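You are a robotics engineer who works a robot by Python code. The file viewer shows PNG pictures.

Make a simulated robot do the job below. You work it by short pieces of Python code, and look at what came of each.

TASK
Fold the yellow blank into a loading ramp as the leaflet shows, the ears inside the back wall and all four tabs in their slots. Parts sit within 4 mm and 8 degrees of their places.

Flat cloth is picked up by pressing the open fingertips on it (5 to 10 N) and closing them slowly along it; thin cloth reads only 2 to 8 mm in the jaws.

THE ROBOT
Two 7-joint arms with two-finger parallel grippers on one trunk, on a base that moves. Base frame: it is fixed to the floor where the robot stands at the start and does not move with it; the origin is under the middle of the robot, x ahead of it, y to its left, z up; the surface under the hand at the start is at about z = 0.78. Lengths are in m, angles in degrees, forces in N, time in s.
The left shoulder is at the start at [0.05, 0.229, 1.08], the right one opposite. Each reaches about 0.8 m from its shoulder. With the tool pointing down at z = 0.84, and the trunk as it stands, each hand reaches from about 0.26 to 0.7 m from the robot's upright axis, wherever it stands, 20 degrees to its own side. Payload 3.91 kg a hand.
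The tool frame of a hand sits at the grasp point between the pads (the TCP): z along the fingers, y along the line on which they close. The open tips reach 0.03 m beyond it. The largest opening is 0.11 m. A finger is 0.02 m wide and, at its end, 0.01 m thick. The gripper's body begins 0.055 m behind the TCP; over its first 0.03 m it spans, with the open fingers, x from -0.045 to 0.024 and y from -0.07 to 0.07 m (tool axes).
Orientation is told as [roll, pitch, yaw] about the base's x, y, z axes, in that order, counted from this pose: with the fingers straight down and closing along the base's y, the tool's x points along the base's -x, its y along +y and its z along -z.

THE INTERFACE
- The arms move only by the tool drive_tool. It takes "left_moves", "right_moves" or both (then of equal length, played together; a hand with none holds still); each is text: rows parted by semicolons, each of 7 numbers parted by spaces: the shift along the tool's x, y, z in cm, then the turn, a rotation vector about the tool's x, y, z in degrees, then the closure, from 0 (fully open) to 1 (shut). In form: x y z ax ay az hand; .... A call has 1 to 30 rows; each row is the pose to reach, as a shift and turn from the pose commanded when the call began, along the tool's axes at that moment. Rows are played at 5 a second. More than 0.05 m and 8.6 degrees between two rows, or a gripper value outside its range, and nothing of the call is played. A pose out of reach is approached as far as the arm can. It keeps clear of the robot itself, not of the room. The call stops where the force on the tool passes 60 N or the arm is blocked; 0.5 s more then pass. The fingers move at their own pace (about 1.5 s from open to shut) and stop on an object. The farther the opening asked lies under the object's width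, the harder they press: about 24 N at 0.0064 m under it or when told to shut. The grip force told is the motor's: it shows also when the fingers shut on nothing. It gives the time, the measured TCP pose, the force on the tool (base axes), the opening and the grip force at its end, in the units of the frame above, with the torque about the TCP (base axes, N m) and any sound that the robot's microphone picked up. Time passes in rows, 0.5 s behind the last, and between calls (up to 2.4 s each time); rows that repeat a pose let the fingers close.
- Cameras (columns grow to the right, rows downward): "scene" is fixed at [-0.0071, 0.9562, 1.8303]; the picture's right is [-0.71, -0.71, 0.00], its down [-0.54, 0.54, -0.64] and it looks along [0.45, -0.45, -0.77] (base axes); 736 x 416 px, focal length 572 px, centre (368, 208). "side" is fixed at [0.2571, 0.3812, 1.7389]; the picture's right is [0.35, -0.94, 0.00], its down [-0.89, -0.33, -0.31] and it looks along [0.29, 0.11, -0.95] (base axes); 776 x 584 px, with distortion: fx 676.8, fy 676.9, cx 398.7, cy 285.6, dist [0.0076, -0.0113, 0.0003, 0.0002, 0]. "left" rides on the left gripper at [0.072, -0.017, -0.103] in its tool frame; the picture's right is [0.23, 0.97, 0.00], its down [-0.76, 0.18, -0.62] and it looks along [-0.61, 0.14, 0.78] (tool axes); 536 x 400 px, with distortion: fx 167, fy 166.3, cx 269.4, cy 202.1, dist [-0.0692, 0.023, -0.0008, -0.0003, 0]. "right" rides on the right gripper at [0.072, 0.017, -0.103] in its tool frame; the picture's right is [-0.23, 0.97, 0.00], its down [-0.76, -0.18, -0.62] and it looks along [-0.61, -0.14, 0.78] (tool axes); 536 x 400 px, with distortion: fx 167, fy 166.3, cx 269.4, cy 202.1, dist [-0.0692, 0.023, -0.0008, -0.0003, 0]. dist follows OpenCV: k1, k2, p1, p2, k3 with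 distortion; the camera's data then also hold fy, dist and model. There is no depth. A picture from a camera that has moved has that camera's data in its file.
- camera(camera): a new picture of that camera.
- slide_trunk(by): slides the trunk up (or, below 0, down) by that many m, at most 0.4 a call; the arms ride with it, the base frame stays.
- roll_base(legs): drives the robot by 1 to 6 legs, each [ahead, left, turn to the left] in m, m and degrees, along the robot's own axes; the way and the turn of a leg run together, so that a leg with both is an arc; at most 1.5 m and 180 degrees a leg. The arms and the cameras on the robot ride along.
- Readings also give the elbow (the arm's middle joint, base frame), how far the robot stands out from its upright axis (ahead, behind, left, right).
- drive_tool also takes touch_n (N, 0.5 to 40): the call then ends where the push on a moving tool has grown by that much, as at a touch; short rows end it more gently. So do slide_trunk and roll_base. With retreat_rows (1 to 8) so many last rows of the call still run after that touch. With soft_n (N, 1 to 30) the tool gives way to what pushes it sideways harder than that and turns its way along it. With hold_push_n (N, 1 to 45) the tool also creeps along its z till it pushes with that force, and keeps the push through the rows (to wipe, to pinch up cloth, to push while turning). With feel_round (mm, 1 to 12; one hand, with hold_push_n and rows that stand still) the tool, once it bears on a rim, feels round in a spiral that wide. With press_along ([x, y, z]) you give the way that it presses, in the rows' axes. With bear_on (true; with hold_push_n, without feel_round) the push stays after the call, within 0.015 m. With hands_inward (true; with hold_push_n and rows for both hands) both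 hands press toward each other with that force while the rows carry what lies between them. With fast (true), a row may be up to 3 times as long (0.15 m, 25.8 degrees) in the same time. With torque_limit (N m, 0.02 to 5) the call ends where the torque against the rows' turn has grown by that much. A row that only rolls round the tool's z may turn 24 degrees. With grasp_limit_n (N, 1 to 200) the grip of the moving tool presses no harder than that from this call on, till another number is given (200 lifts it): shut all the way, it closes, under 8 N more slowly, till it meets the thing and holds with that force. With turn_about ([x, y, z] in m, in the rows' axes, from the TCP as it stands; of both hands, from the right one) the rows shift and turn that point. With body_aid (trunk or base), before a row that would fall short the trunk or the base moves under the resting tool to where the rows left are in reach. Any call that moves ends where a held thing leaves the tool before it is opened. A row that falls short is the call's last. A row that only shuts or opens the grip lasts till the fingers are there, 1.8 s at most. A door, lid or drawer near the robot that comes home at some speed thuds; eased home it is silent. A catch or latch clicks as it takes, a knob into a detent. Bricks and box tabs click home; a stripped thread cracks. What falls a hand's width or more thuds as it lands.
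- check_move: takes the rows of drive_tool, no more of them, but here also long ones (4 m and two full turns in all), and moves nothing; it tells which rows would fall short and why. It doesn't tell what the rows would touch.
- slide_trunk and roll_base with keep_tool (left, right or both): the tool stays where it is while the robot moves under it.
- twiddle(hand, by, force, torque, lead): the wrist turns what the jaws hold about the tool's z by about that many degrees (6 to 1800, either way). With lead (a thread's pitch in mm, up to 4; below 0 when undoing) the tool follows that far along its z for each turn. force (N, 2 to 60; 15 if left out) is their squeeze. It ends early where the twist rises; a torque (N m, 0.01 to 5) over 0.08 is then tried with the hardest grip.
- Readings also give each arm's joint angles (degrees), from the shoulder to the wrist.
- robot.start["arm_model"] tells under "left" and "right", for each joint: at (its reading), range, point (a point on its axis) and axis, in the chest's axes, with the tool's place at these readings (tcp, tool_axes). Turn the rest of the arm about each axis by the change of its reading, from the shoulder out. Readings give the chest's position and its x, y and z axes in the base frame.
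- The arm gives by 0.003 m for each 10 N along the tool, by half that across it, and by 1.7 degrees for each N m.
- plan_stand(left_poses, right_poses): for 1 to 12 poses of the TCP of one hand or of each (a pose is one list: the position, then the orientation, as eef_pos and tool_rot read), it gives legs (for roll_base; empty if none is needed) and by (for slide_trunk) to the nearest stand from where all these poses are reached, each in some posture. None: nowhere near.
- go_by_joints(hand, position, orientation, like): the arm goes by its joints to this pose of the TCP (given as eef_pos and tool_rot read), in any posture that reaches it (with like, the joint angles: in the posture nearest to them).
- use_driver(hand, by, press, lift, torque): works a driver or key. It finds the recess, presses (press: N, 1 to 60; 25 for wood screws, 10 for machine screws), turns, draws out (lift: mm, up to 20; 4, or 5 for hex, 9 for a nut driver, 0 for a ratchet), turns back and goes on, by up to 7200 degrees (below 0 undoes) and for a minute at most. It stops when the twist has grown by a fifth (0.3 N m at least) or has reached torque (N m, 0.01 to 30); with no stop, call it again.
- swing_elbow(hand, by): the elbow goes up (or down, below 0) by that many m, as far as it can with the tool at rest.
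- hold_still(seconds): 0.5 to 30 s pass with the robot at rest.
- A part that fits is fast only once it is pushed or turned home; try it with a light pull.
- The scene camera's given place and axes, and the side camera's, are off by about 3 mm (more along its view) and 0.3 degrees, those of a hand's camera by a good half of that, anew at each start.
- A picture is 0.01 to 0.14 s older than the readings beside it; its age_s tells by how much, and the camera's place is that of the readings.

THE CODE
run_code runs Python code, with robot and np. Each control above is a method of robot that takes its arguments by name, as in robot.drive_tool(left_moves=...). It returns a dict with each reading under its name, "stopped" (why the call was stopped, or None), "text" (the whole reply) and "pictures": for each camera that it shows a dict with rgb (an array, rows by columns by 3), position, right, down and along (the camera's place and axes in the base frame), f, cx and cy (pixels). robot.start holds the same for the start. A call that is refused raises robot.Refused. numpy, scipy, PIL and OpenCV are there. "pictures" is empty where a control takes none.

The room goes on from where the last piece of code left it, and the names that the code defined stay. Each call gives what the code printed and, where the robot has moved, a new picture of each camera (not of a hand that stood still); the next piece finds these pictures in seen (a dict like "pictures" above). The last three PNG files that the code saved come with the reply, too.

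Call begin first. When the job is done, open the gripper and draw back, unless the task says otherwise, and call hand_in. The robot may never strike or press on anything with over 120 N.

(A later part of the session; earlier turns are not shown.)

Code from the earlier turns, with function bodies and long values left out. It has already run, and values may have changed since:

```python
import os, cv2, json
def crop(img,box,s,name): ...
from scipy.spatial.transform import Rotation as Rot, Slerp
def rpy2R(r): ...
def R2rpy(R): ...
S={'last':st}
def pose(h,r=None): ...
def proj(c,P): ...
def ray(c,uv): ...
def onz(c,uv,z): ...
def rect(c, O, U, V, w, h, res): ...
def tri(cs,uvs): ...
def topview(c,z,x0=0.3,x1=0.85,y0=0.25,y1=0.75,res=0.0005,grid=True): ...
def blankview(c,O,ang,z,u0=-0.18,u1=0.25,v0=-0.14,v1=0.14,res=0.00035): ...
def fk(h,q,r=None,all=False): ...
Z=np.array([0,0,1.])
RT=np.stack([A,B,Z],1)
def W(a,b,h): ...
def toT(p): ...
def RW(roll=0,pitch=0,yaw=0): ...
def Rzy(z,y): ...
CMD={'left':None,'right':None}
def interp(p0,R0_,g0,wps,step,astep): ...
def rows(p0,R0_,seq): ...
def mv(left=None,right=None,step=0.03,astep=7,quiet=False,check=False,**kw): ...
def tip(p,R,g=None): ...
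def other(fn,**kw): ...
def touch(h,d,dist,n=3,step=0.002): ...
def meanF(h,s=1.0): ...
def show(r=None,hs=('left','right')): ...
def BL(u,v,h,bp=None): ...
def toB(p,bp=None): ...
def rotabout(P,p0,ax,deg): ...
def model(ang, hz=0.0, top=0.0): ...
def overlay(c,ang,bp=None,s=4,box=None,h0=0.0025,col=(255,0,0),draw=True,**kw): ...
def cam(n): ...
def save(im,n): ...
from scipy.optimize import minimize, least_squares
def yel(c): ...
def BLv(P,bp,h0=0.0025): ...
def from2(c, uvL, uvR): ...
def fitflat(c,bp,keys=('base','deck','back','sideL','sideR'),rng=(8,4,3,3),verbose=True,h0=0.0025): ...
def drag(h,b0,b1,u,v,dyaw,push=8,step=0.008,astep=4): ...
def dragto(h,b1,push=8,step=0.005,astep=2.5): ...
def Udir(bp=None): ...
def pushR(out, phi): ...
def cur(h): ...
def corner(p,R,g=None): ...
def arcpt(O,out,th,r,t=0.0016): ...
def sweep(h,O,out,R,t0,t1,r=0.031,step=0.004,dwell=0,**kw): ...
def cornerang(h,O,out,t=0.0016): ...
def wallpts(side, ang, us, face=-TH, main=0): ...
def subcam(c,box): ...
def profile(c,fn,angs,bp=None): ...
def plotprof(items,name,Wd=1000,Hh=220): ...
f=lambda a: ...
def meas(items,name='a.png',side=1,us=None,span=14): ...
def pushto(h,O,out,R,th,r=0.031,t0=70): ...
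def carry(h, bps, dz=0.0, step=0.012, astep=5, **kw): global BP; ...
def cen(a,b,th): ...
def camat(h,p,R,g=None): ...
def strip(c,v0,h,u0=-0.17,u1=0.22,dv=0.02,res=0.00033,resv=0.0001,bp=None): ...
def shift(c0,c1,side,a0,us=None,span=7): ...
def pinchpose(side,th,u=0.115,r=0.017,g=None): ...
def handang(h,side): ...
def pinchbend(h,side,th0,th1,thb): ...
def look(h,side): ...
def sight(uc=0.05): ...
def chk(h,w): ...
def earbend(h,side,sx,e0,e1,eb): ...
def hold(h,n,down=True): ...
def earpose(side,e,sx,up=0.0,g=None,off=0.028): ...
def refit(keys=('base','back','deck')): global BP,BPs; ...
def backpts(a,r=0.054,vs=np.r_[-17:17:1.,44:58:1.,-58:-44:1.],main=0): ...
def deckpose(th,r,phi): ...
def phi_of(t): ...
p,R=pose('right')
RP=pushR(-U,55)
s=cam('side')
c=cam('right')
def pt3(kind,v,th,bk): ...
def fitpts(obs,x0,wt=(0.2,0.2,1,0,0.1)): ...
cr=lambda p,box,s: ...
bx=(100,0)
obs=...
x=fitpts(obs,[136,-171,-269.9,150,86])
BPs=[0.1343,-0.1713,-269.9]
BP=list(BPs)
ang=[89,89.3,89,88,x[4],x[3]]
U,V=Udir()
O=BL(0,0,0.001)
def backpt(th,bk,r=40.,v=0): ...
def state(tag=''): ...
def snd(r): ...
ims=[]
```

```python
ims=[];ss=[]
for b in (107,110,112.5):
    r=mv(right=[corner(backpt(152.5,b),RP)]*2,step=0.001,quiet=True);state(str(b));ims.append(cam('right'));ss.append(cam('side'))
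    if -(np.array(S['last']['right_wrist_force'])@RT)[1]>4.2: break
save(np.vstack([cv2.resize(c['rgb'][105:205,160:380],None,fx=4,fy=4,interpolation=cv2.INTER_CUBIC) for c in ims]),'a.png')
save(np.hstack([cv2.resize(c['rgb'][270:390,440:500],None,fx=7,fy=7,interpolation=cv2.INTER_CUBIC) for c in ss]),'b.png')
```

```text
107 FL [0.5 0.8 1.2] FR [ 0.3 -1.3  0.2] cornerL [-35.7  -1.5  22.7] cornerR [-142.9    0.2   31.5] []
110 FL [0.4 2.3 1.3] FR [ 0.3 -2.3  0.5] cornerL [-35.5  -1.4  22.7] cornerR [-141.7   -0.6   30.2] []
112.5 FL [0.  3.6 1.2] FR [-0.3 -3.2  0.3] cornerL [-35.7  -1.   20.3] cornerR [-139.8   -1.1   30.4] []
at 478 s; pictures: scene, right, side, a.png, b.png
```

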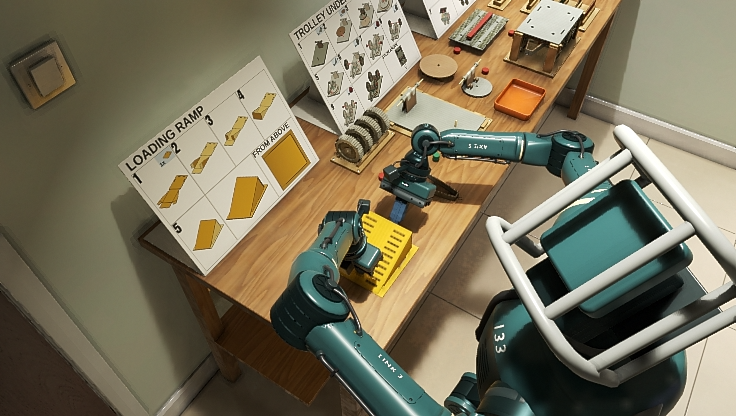

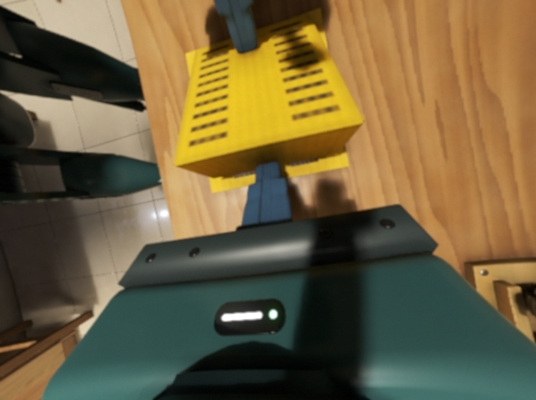

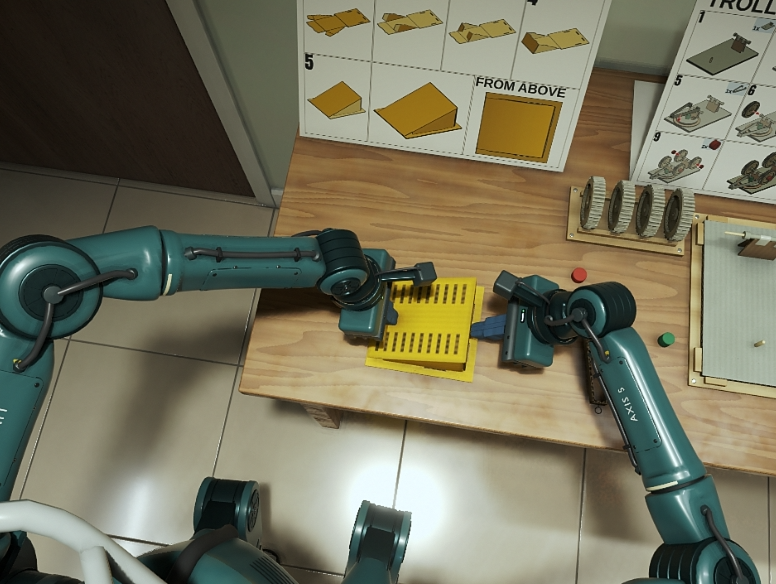

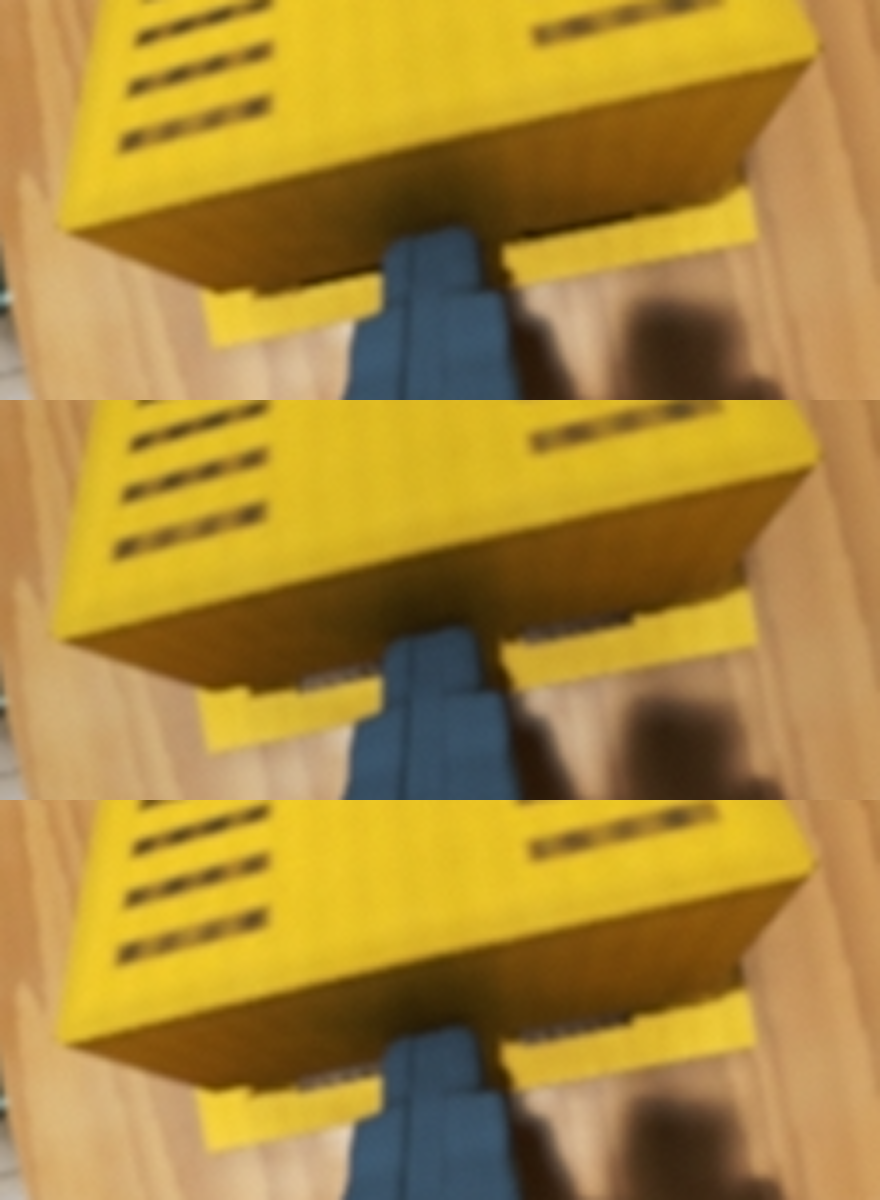

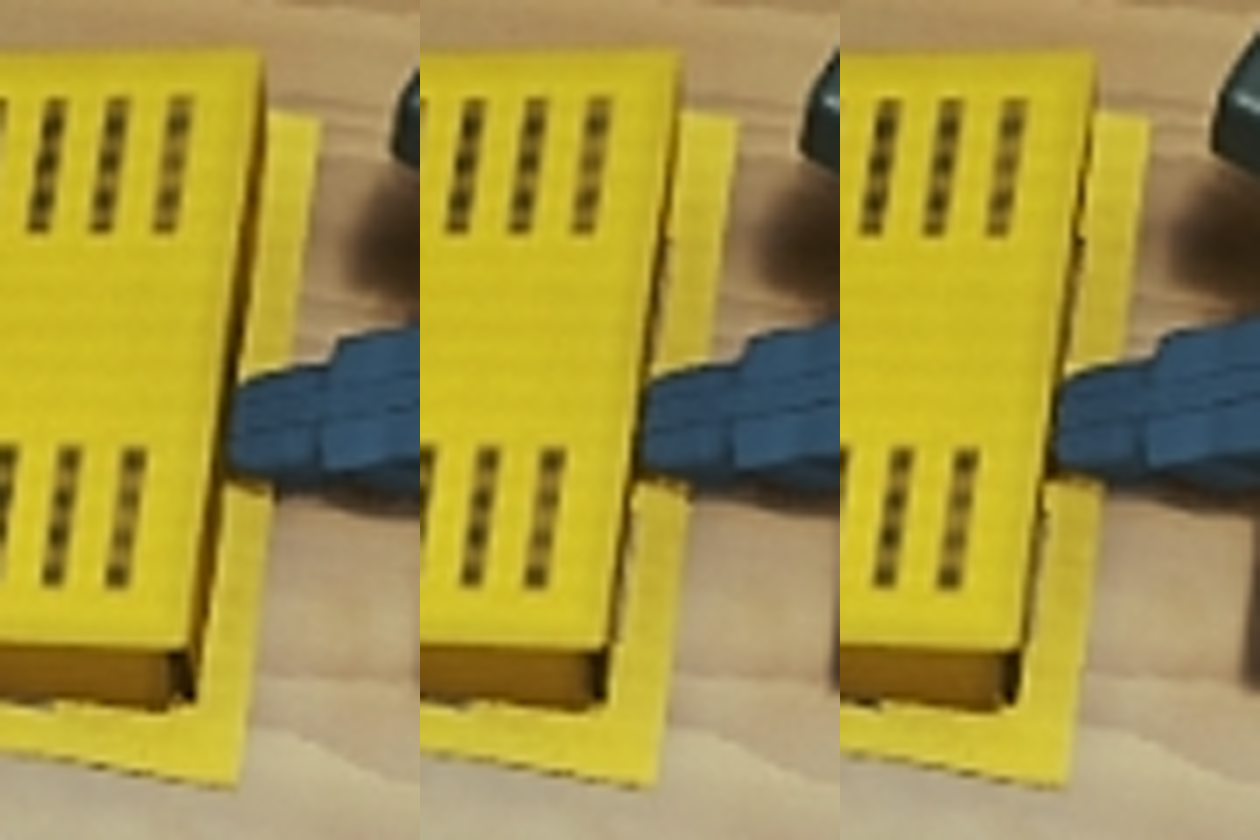

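```python
CMD['left']=None;p,R=pose('left')
r=mv(left=[(p,R)]*6,hold_push_n=5,bear_on=True,quiet=True);print(snd(r));state('left bears')
def lowerR(dz,n,push=3.5):
    CMD['right']=None;p,R=pose('right')
    w=[(p-Z*dz*t-U*0.1*dz*t,R) for t in np.linspace(0,1,n+1)[1:]]
    r=mv(right=w+[w[-1]]*2,hold_push_n=push,bear_on=True,press_along=list(map(float,R.T@U)),quiet=True);print(r['stopped'],snd(r));return r
c0=cam('right')
r=lowerR(0.009,9);state('lowered')
c1=cam('right');s=cam('side')
save(np.vstack([cv2.resize(c['rgb'][105:205,160:380],None,fx=5,fy=5,interpolation=cv2.INTER_CUBIC) for c in (c0,c1)]),'a.png')
save(cv2.resize(s['rgb'][270:390,350:500],None,fx=7,fy=7,interpolation=cv2.INTER_CUBIC),'b.png')
```

```text
[]
left bears FL [-0.1  3.6  3.7] FR [ 0.2 -4.5  1.1] cornerL [-36.7  -1.   20.3] cornerR [-140.2   -0.9   30.4] []
None ['heard: click, click']
lowered FL [0.7 4.4 3.2] FR [-0.3 -2.9  0.2] cornerL [-36.2  -2.5  18.3] cornerR [-140.7   -0.4   21.2] []
at 484 s; pictures: scene, right, side, a.png, b.png
```

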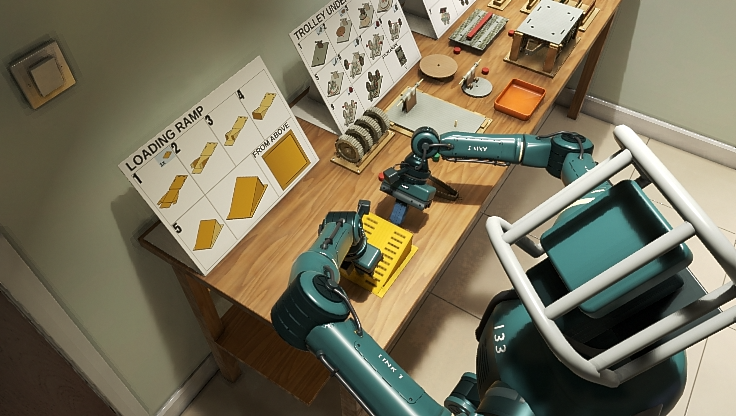

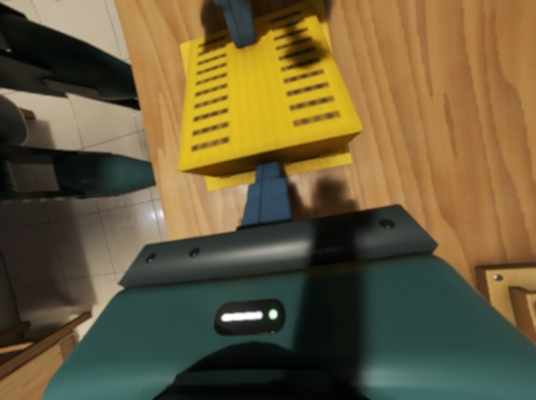

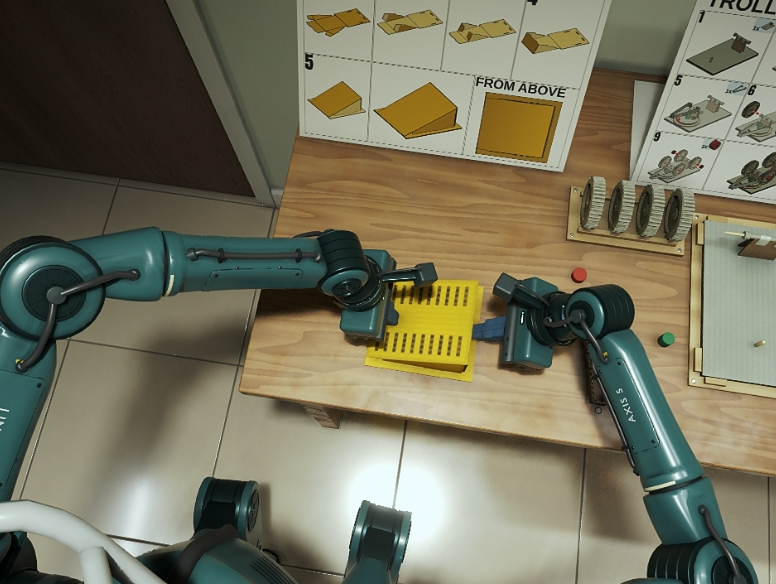

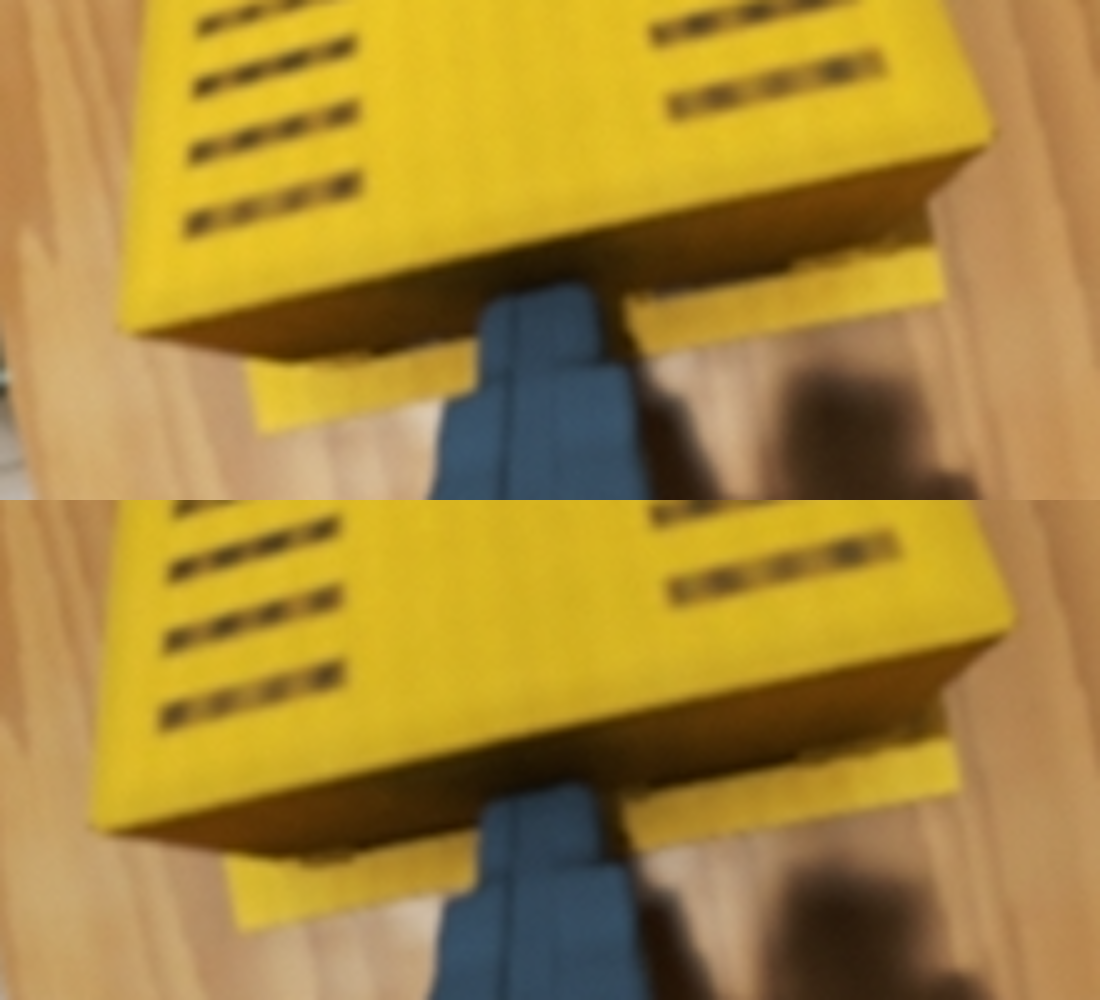

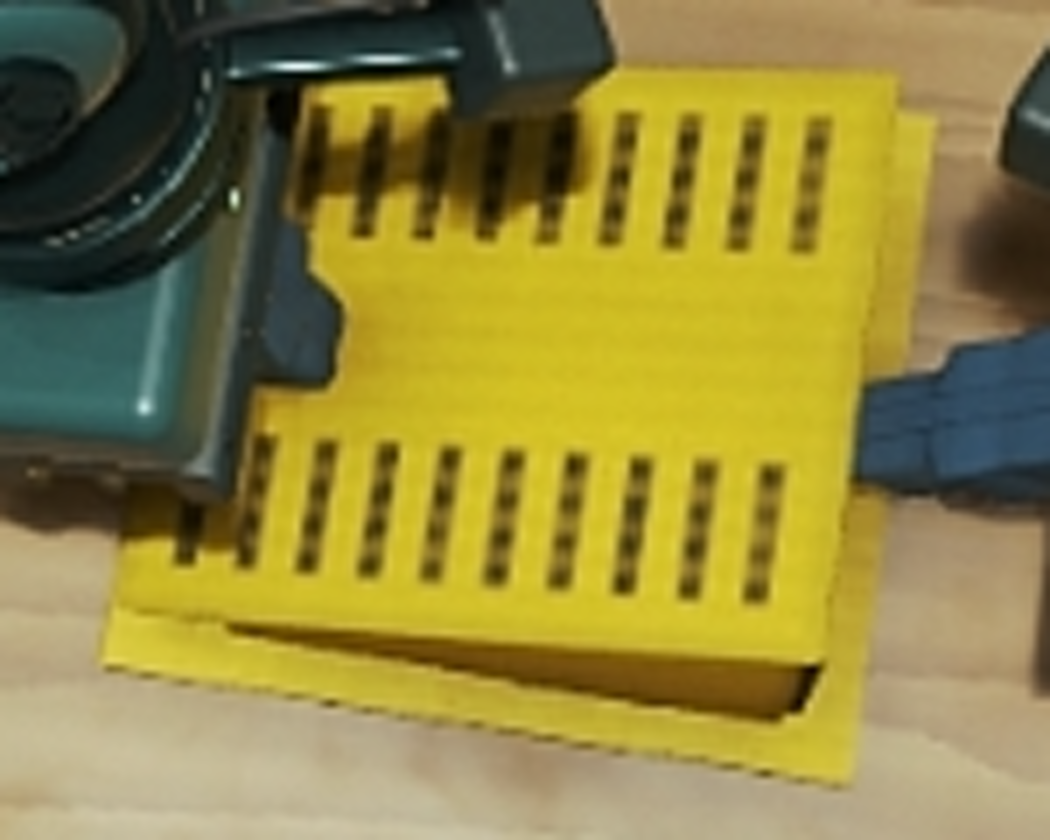

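```python
r=lowerR(0.003,6);state('lowered more')
c0=cam('right')
CMD['left']=None;p,R=pose('left')
r=mv(left=[(p,R)]*8,hold_push_n=10,bear_on=True,quiet=True);print(snd(r));state('left 10 N')
c1=cam('right');s=cam('side')
save(np.vstack([cv2.resize(c['rgb'][105:205,160:380],None,fx=5,fy=5,interpolation=cv2.INTER_CUBIC) for c in (c0,c1)]),'a.png')
save(cv2.resize(s['rgb'][270:390,350:500],None,fx=7,fy=7,interpolation=cv2.INTER_CUBIC),'b.png')
```

```text
None ['heard: click, click']
lowered more FL [0.1 3.5 3.4] FR [ 0.3 -3.8  0.3] cornerL [-36.2  -2.5  18.3] cornerR [-140.8   -0.3   19.8] []
[]
left 10 N FL [-1.   4.9  8.5] FR [-0.9 -3.8  0.6] cornerL [-36.4  -2.6  18.2] cornerR [-140.9   -0.1   20. ] []
at 489 s; pictures: scene, side, a.png, b.png
```

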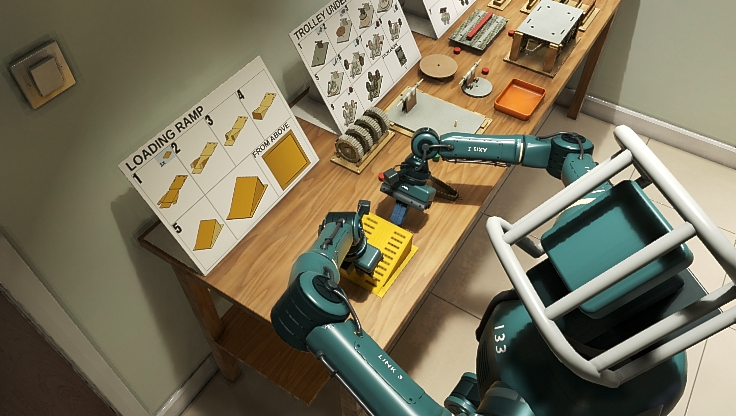

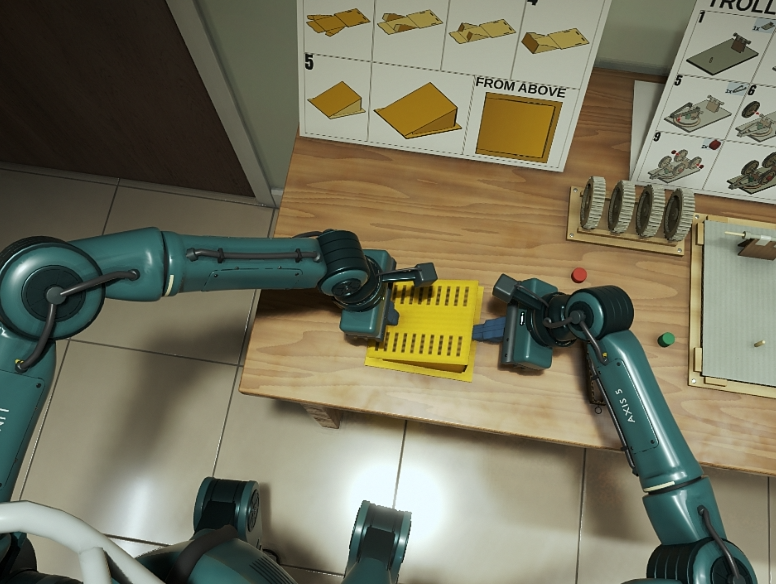

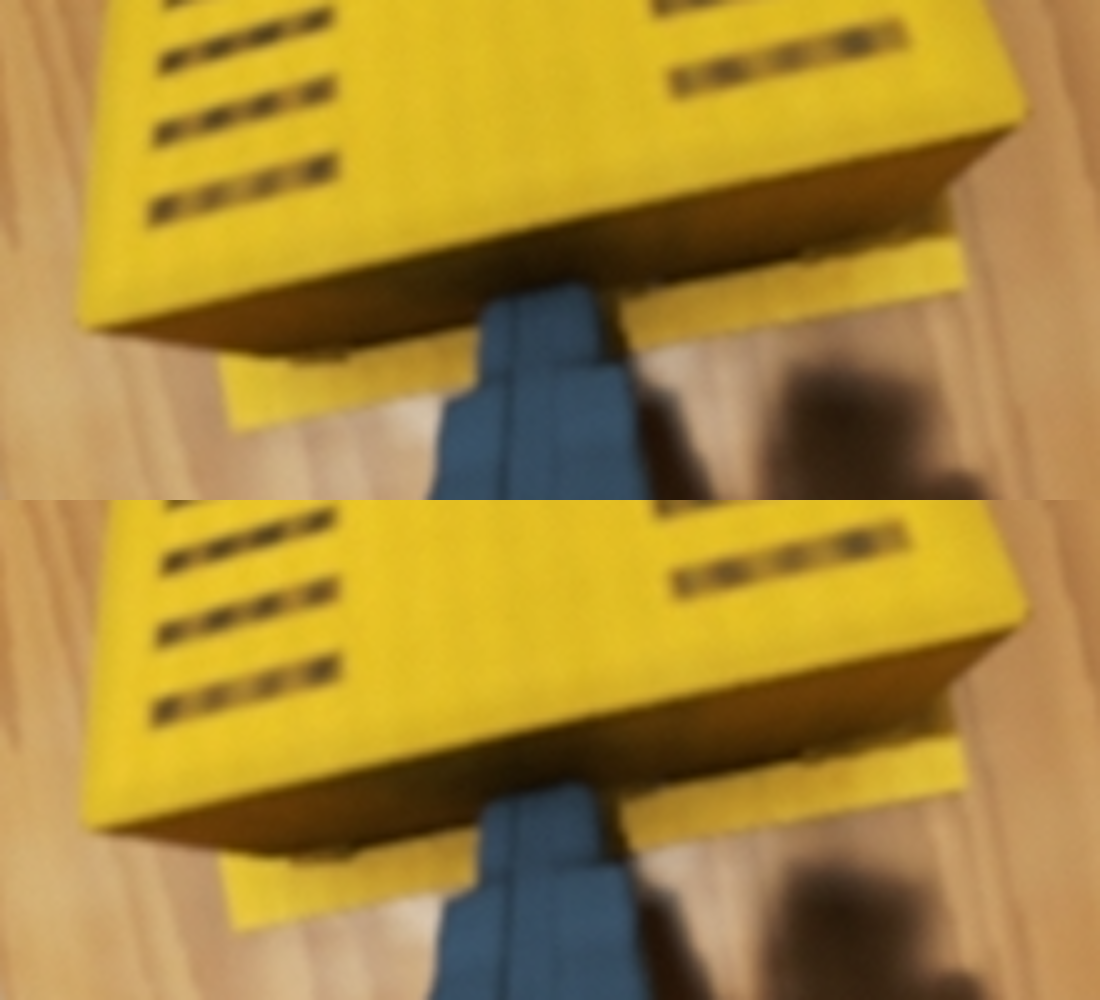

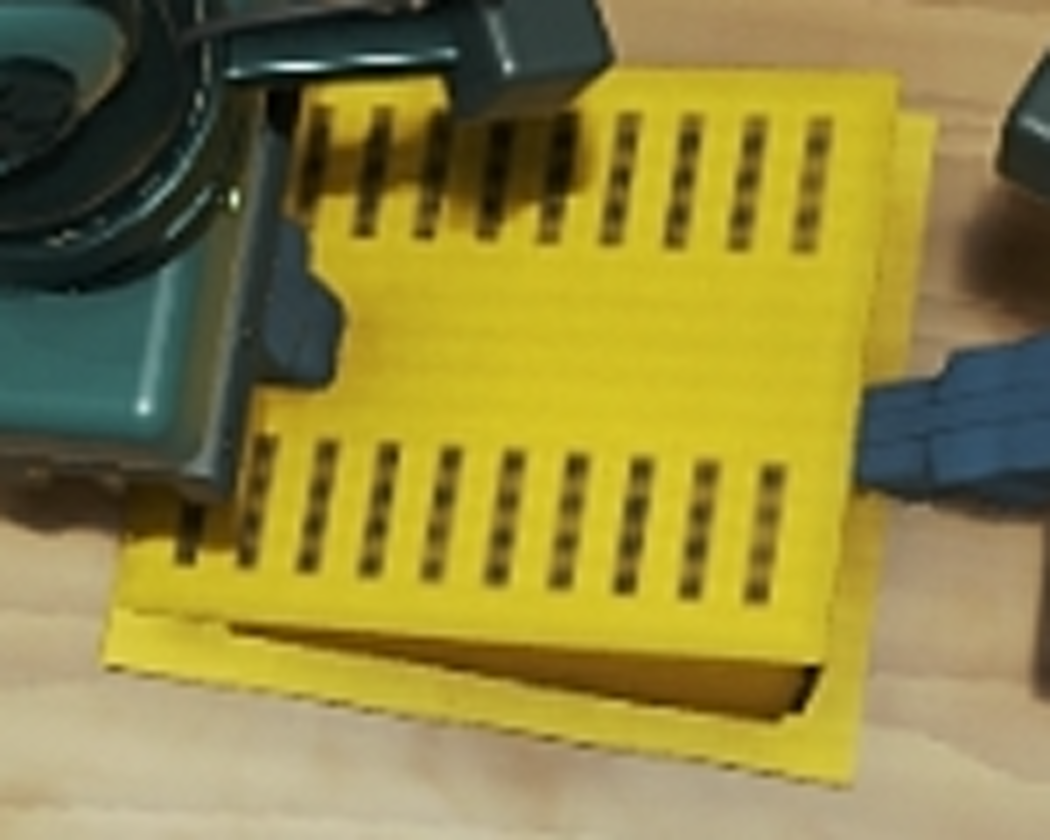

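```python
CMD['right']=None;p,R=pose('right')
r=mv(right=[(p-0.006*U,R),(p-0.045*U+0.005*Z,R)],step=0.004,quiet=True);print(snd(r));state('right off')
c0=cam('right')
RP2=pushR(-U,50)
w=[corner(BL(-0.185,0,0.085),RP2),corner(BL(-0.125,0,0.085),RP2),corner(BL(-0.120,0,0.072),RP2)]
chk('right',w)
save(cv2.resize(c0['rgb'][40:200,150:400],None,fx=4.5,fy=4.5,interpolation=cv2.INTER_CUBIC),'a.png')
```

```text
[]
right off FL [-0.2  3.3  9.4] FR [0.8 0.3 0.2] cornerL [-37.6  -2.5  19.4] cornerR [-183.9   -0.7   23.7] []
every row is in reach
at 493 s; pictures: scene, right, side, a.png
```

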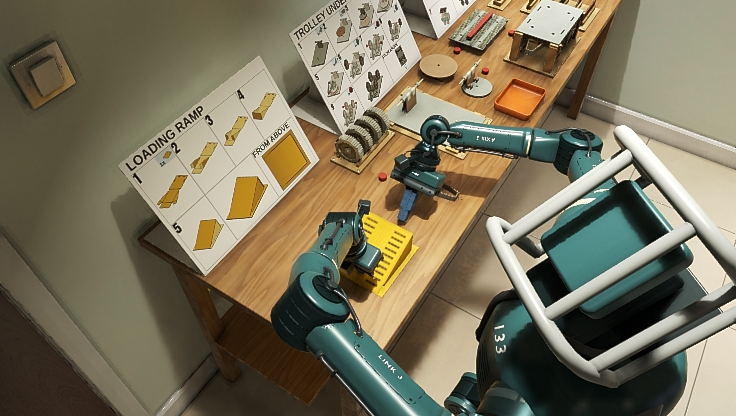

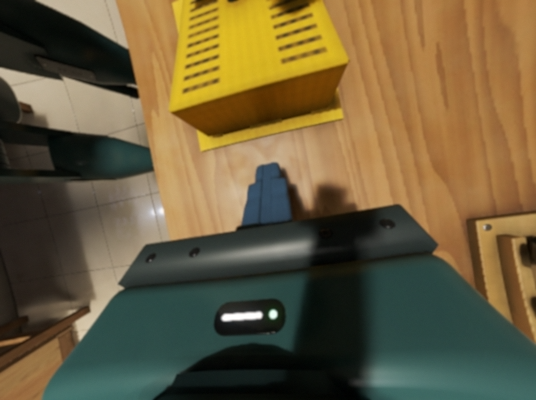

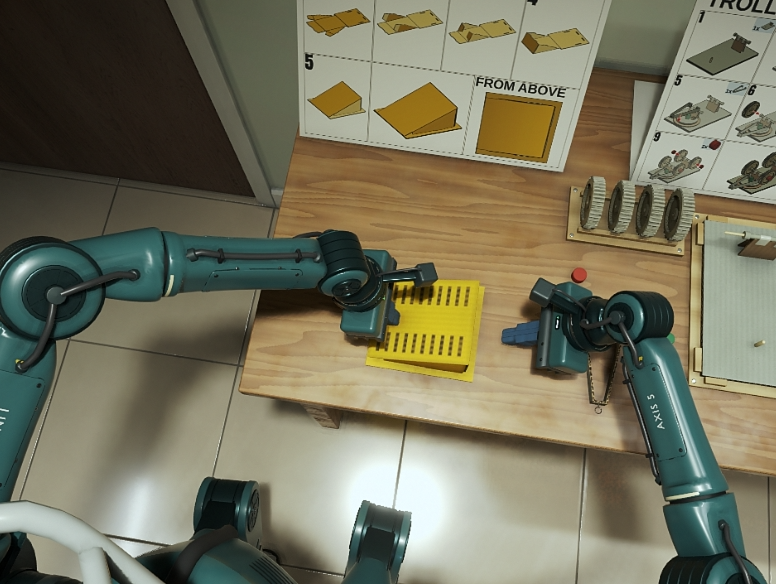

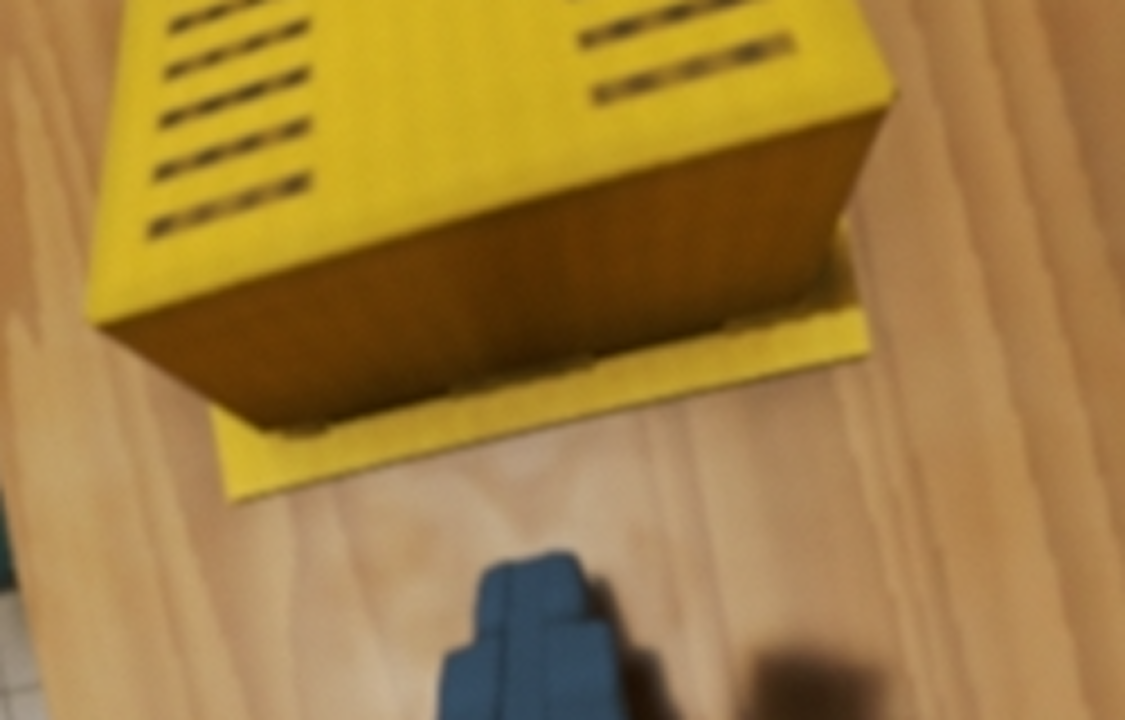

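```python
mv(right=w,step=0.012,quiet=True)
r=hold('right',10);print(snd(r));state('ridge pressed')
r=other('hold_still',seconds=1.5);print(snd(r))
CMD['left']=None;p,R=pose('left')
r=mv(left=[(p+0.012*Z,R),(p+0.06*Z+0.05*U,R)],step=0.005,quiet=True);print(snd(r))
s0=cam('side');c0=cam('right')
CMD['right']=None;p,R=pose('right')
r=mv(right=[(p+0.012*Z,R),(p+0.03*Z-0.06*U,R)],step=0.004,quiet=True);print(snd(r))
r=other('hold_still',seconds=3);print(snd(r))
s1=cam('side')
save(np.hstack([cv2.resize(s['rgb'][270:390,350:500],None,fx=4.5,fy=4.5,interpolation=cv2.INTER_CUBIC) for s in(s0,s1)]),'a.png')
```

```text
right tipT [ 135.8 -296.1   62.4] rpyT [  0.6  40.9 -89.6] F_T [-0.3  3.2  9.6] w 0.0 gf 17.2 q [50, 59, -51, 95, -73, 76, -65]
[]
ridge pressed FL [-0.8  2.2  8.3] FR [-0.5  4.6 11.5] cornerL [-38.1  -2.7  19. ] cornerR [-117.8   -0.4   69.9] []
[]
[]
[]
[]
at 512 s; pictures: scene, right, left, side, a.png
```

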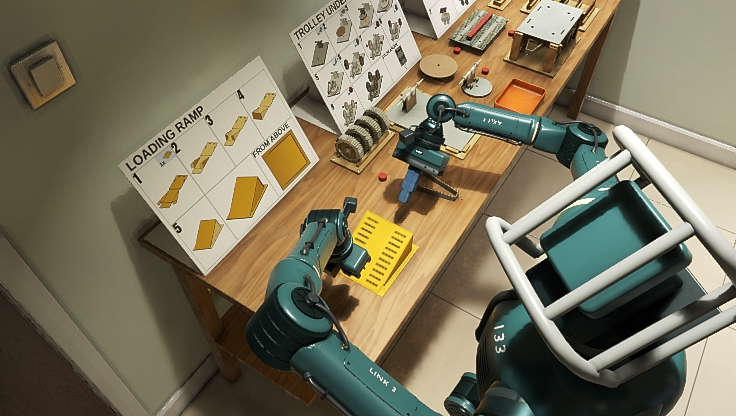

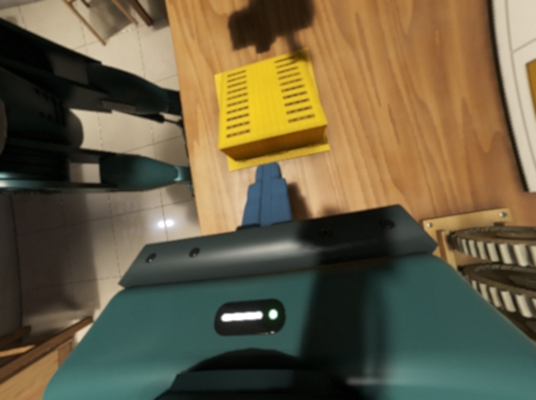

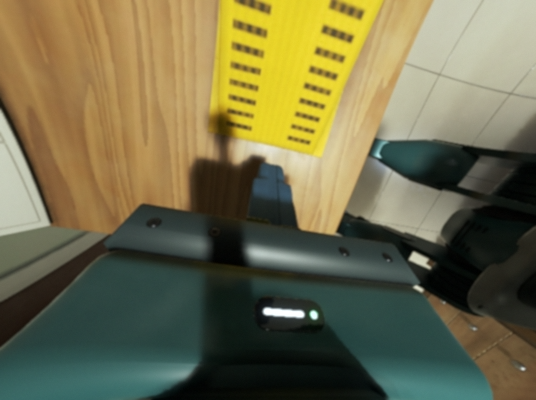

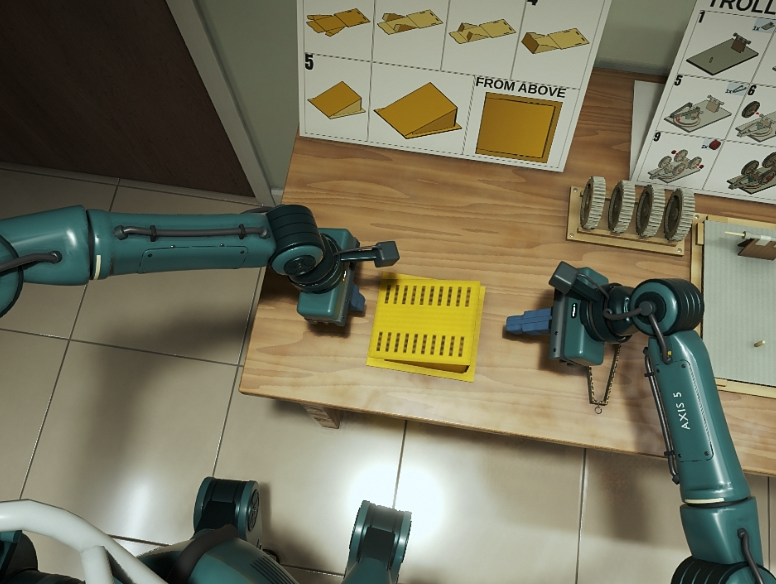

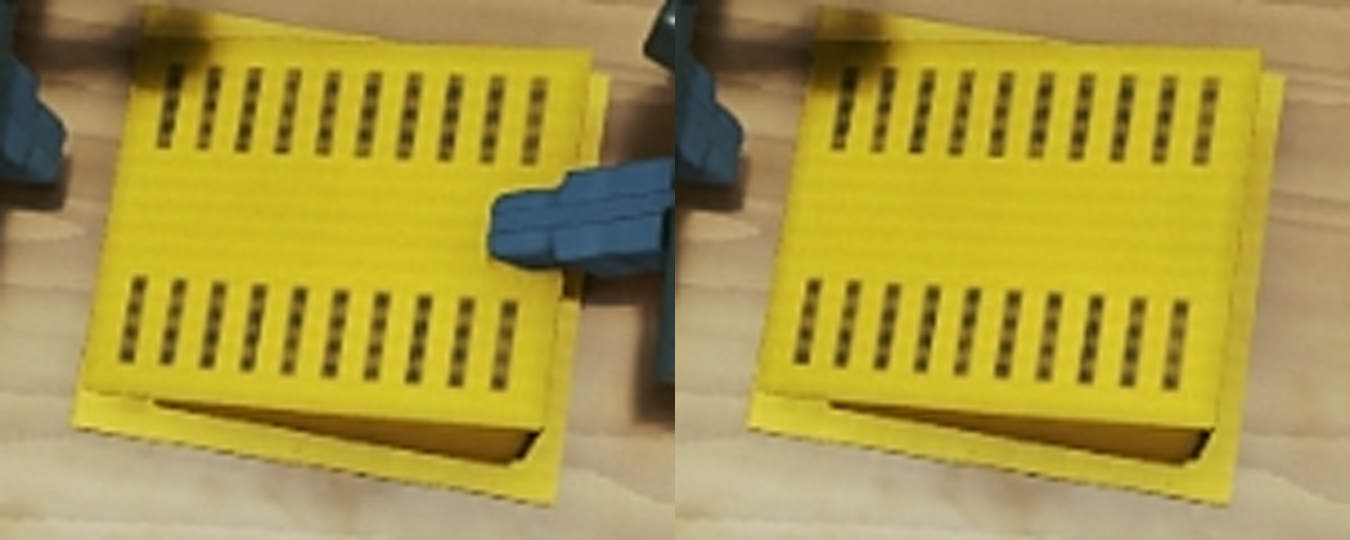

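```python
mv(left=[tip(W(0.08,0.08,0.14),RW(0,0,45)),tip(W(0.02,0.16,0.18),RW(0,0,0),0.0)],step=0.025,quiet=True)
BPs=[0.1345,-0.1700,-269.9];BP=list(BPs);U,V=Udir()
views=[]
Rv=RT@Rot.from_euler('x',-12,degrees=True).as_matrix()@rpy2R([0,0,-90])
for v in (0.135,-0.135):
    w=[camat('right',BL(-0.125,v,0.23),Rv),camat('right',BL(-0.125,v,0.135),Rv)]
    print([np.round(toB(p+0.03*R[:,2])*1000) for p,R,g in w]);chk('right',w)
    mv(right=w+w[-1:],step=0.02,quiet=True);views.append(cam('right'))
    mv(right=w[:1],step=0.02,quiet=True)
def face(c,side):
    # picture of the side wall's plane
    return rect(c,BL(0.01,0.0615*side,0.07),-U,-Z,0.18,0.09,0.00016)
save(np.vstack([face(views[0],1),face(views[1],-1)]),'a.png')
ang=[90,90,90,90,111,158.9]
save(np.hstack([overlay(c,ang,s=3,hz=-1.5,top=-3,draw=False,box=b) for c,b in zip(views,((300,0,500,240),(20,10,220,250)))]),'b.png')
```

```text
[array([-223.,  152.,  115.]), array([-223.,  152.,   20.])]
every row is in reach
[array([-223., -118.,  115.]), array([-223., -118.,   20.])]
every row is in reach
at 527 s; pictures: scene, right, left, side, a.png, b.png
```

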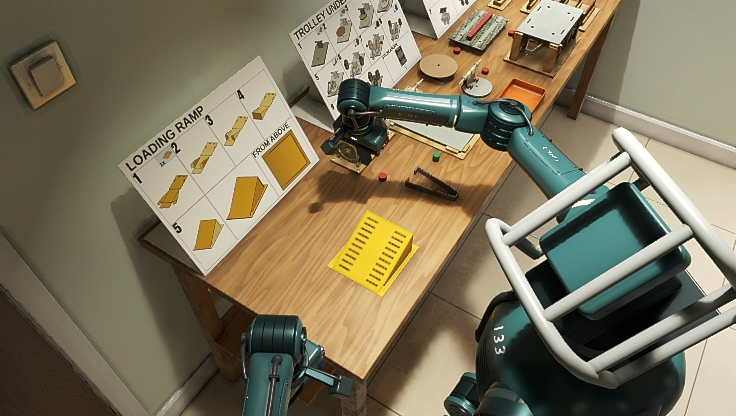

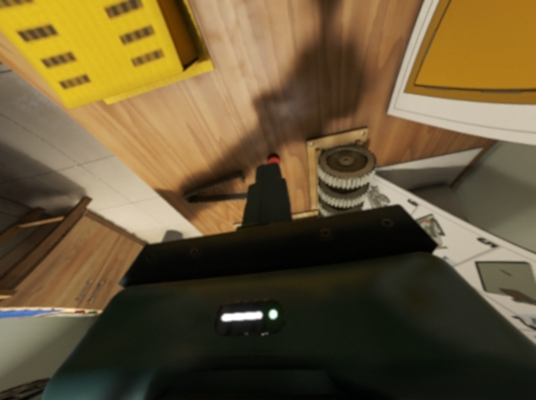

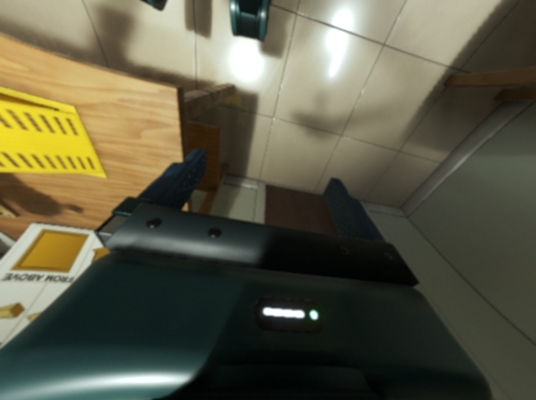

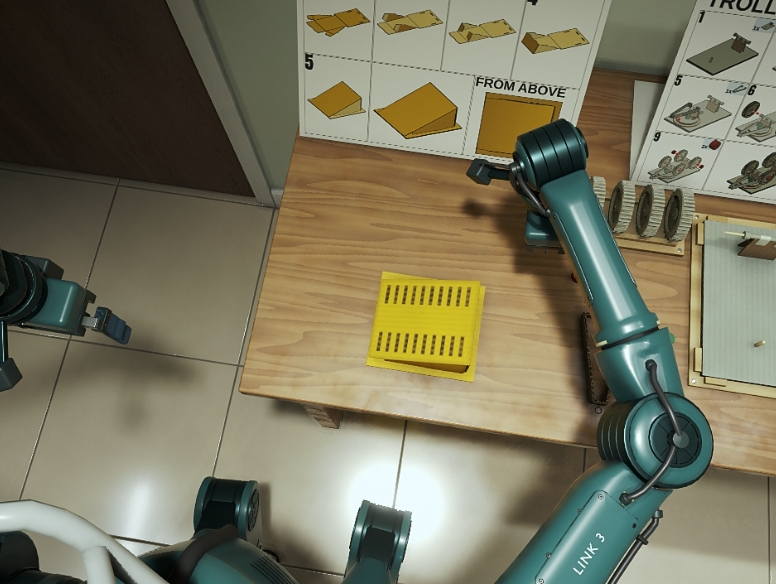

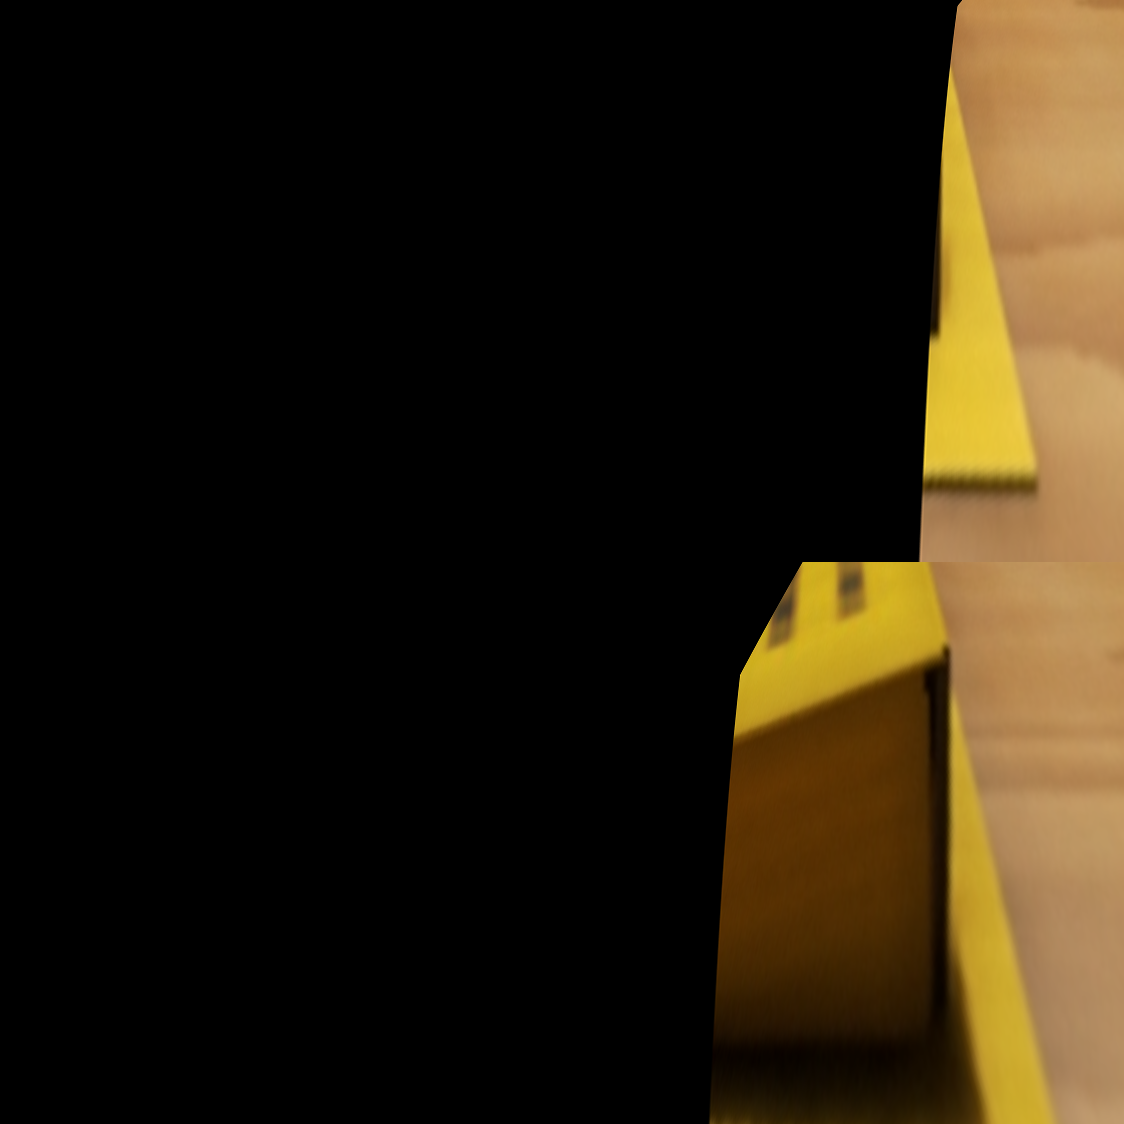

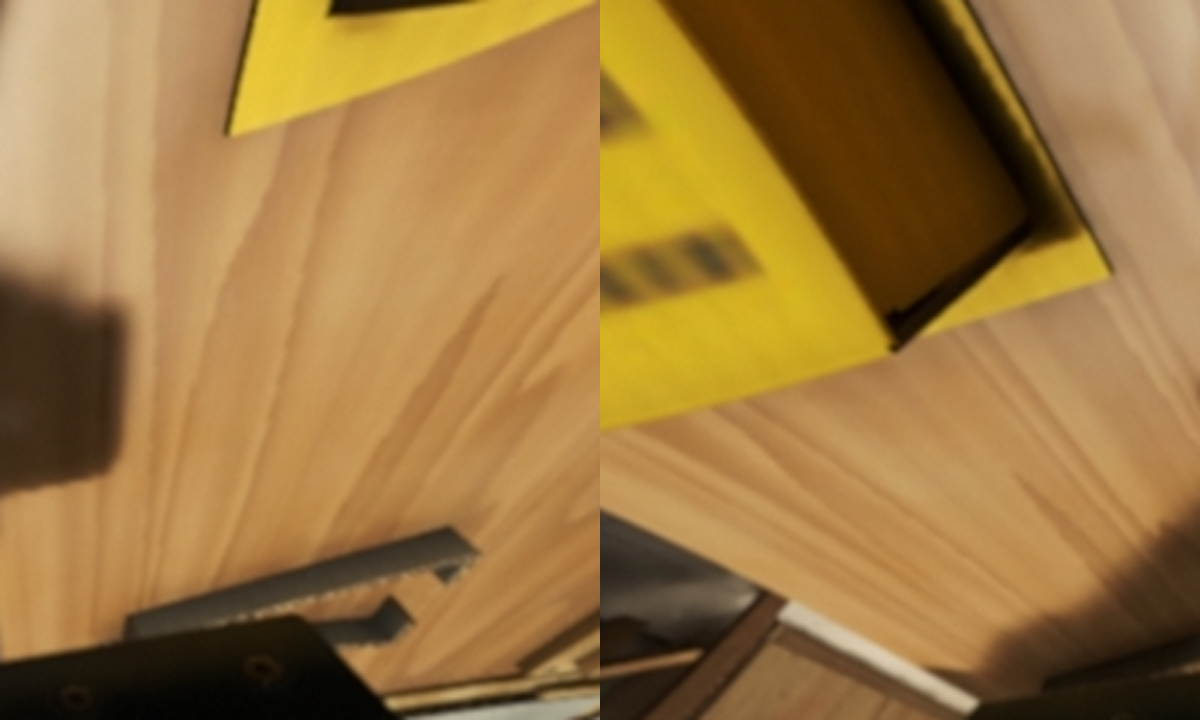

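```python
views=[]
Rv=RW(0,0,-90)
for v in (-0.14,0.14):
    w=[camat('right',BL(-0.04,v,0.23),Rv),camat('right',BL(-0.04,v,0.155),Rv)]
    print([np.round(toB(p+0.03*R[:,2])*1000) for p,R,g in w]);chk('right',w)
    mv(right=w+w[-1:],step=0.02,quiet=True);views.append(cam('right'))
    mv(right=w[:1],step=0.02,quiet=True)
g=lambda im:(255*(im/255.)**0.55).astype(np.uint8)
save(np.vstack([g(face(views[0],-1)),g(face(views[1],1))]),'a.png')
save(np.hstack([g(overlay(c,ang,s=3,hz=-1.5,top=-3,draw=False,box=b)) for c,b in zip(views,((60,20,260,260),(290,0,490,240)))]),'b.png')
```

```text
[array([-112., -123.,   97.]), array([-112., -123.,   22.])]
every row is in reach
[array([-112.,  157.,   97.]), array([-112.,  157.,   22.])]
every row is in reach
at 536 s; pictures: scene, right, side, a.png, b.png
```

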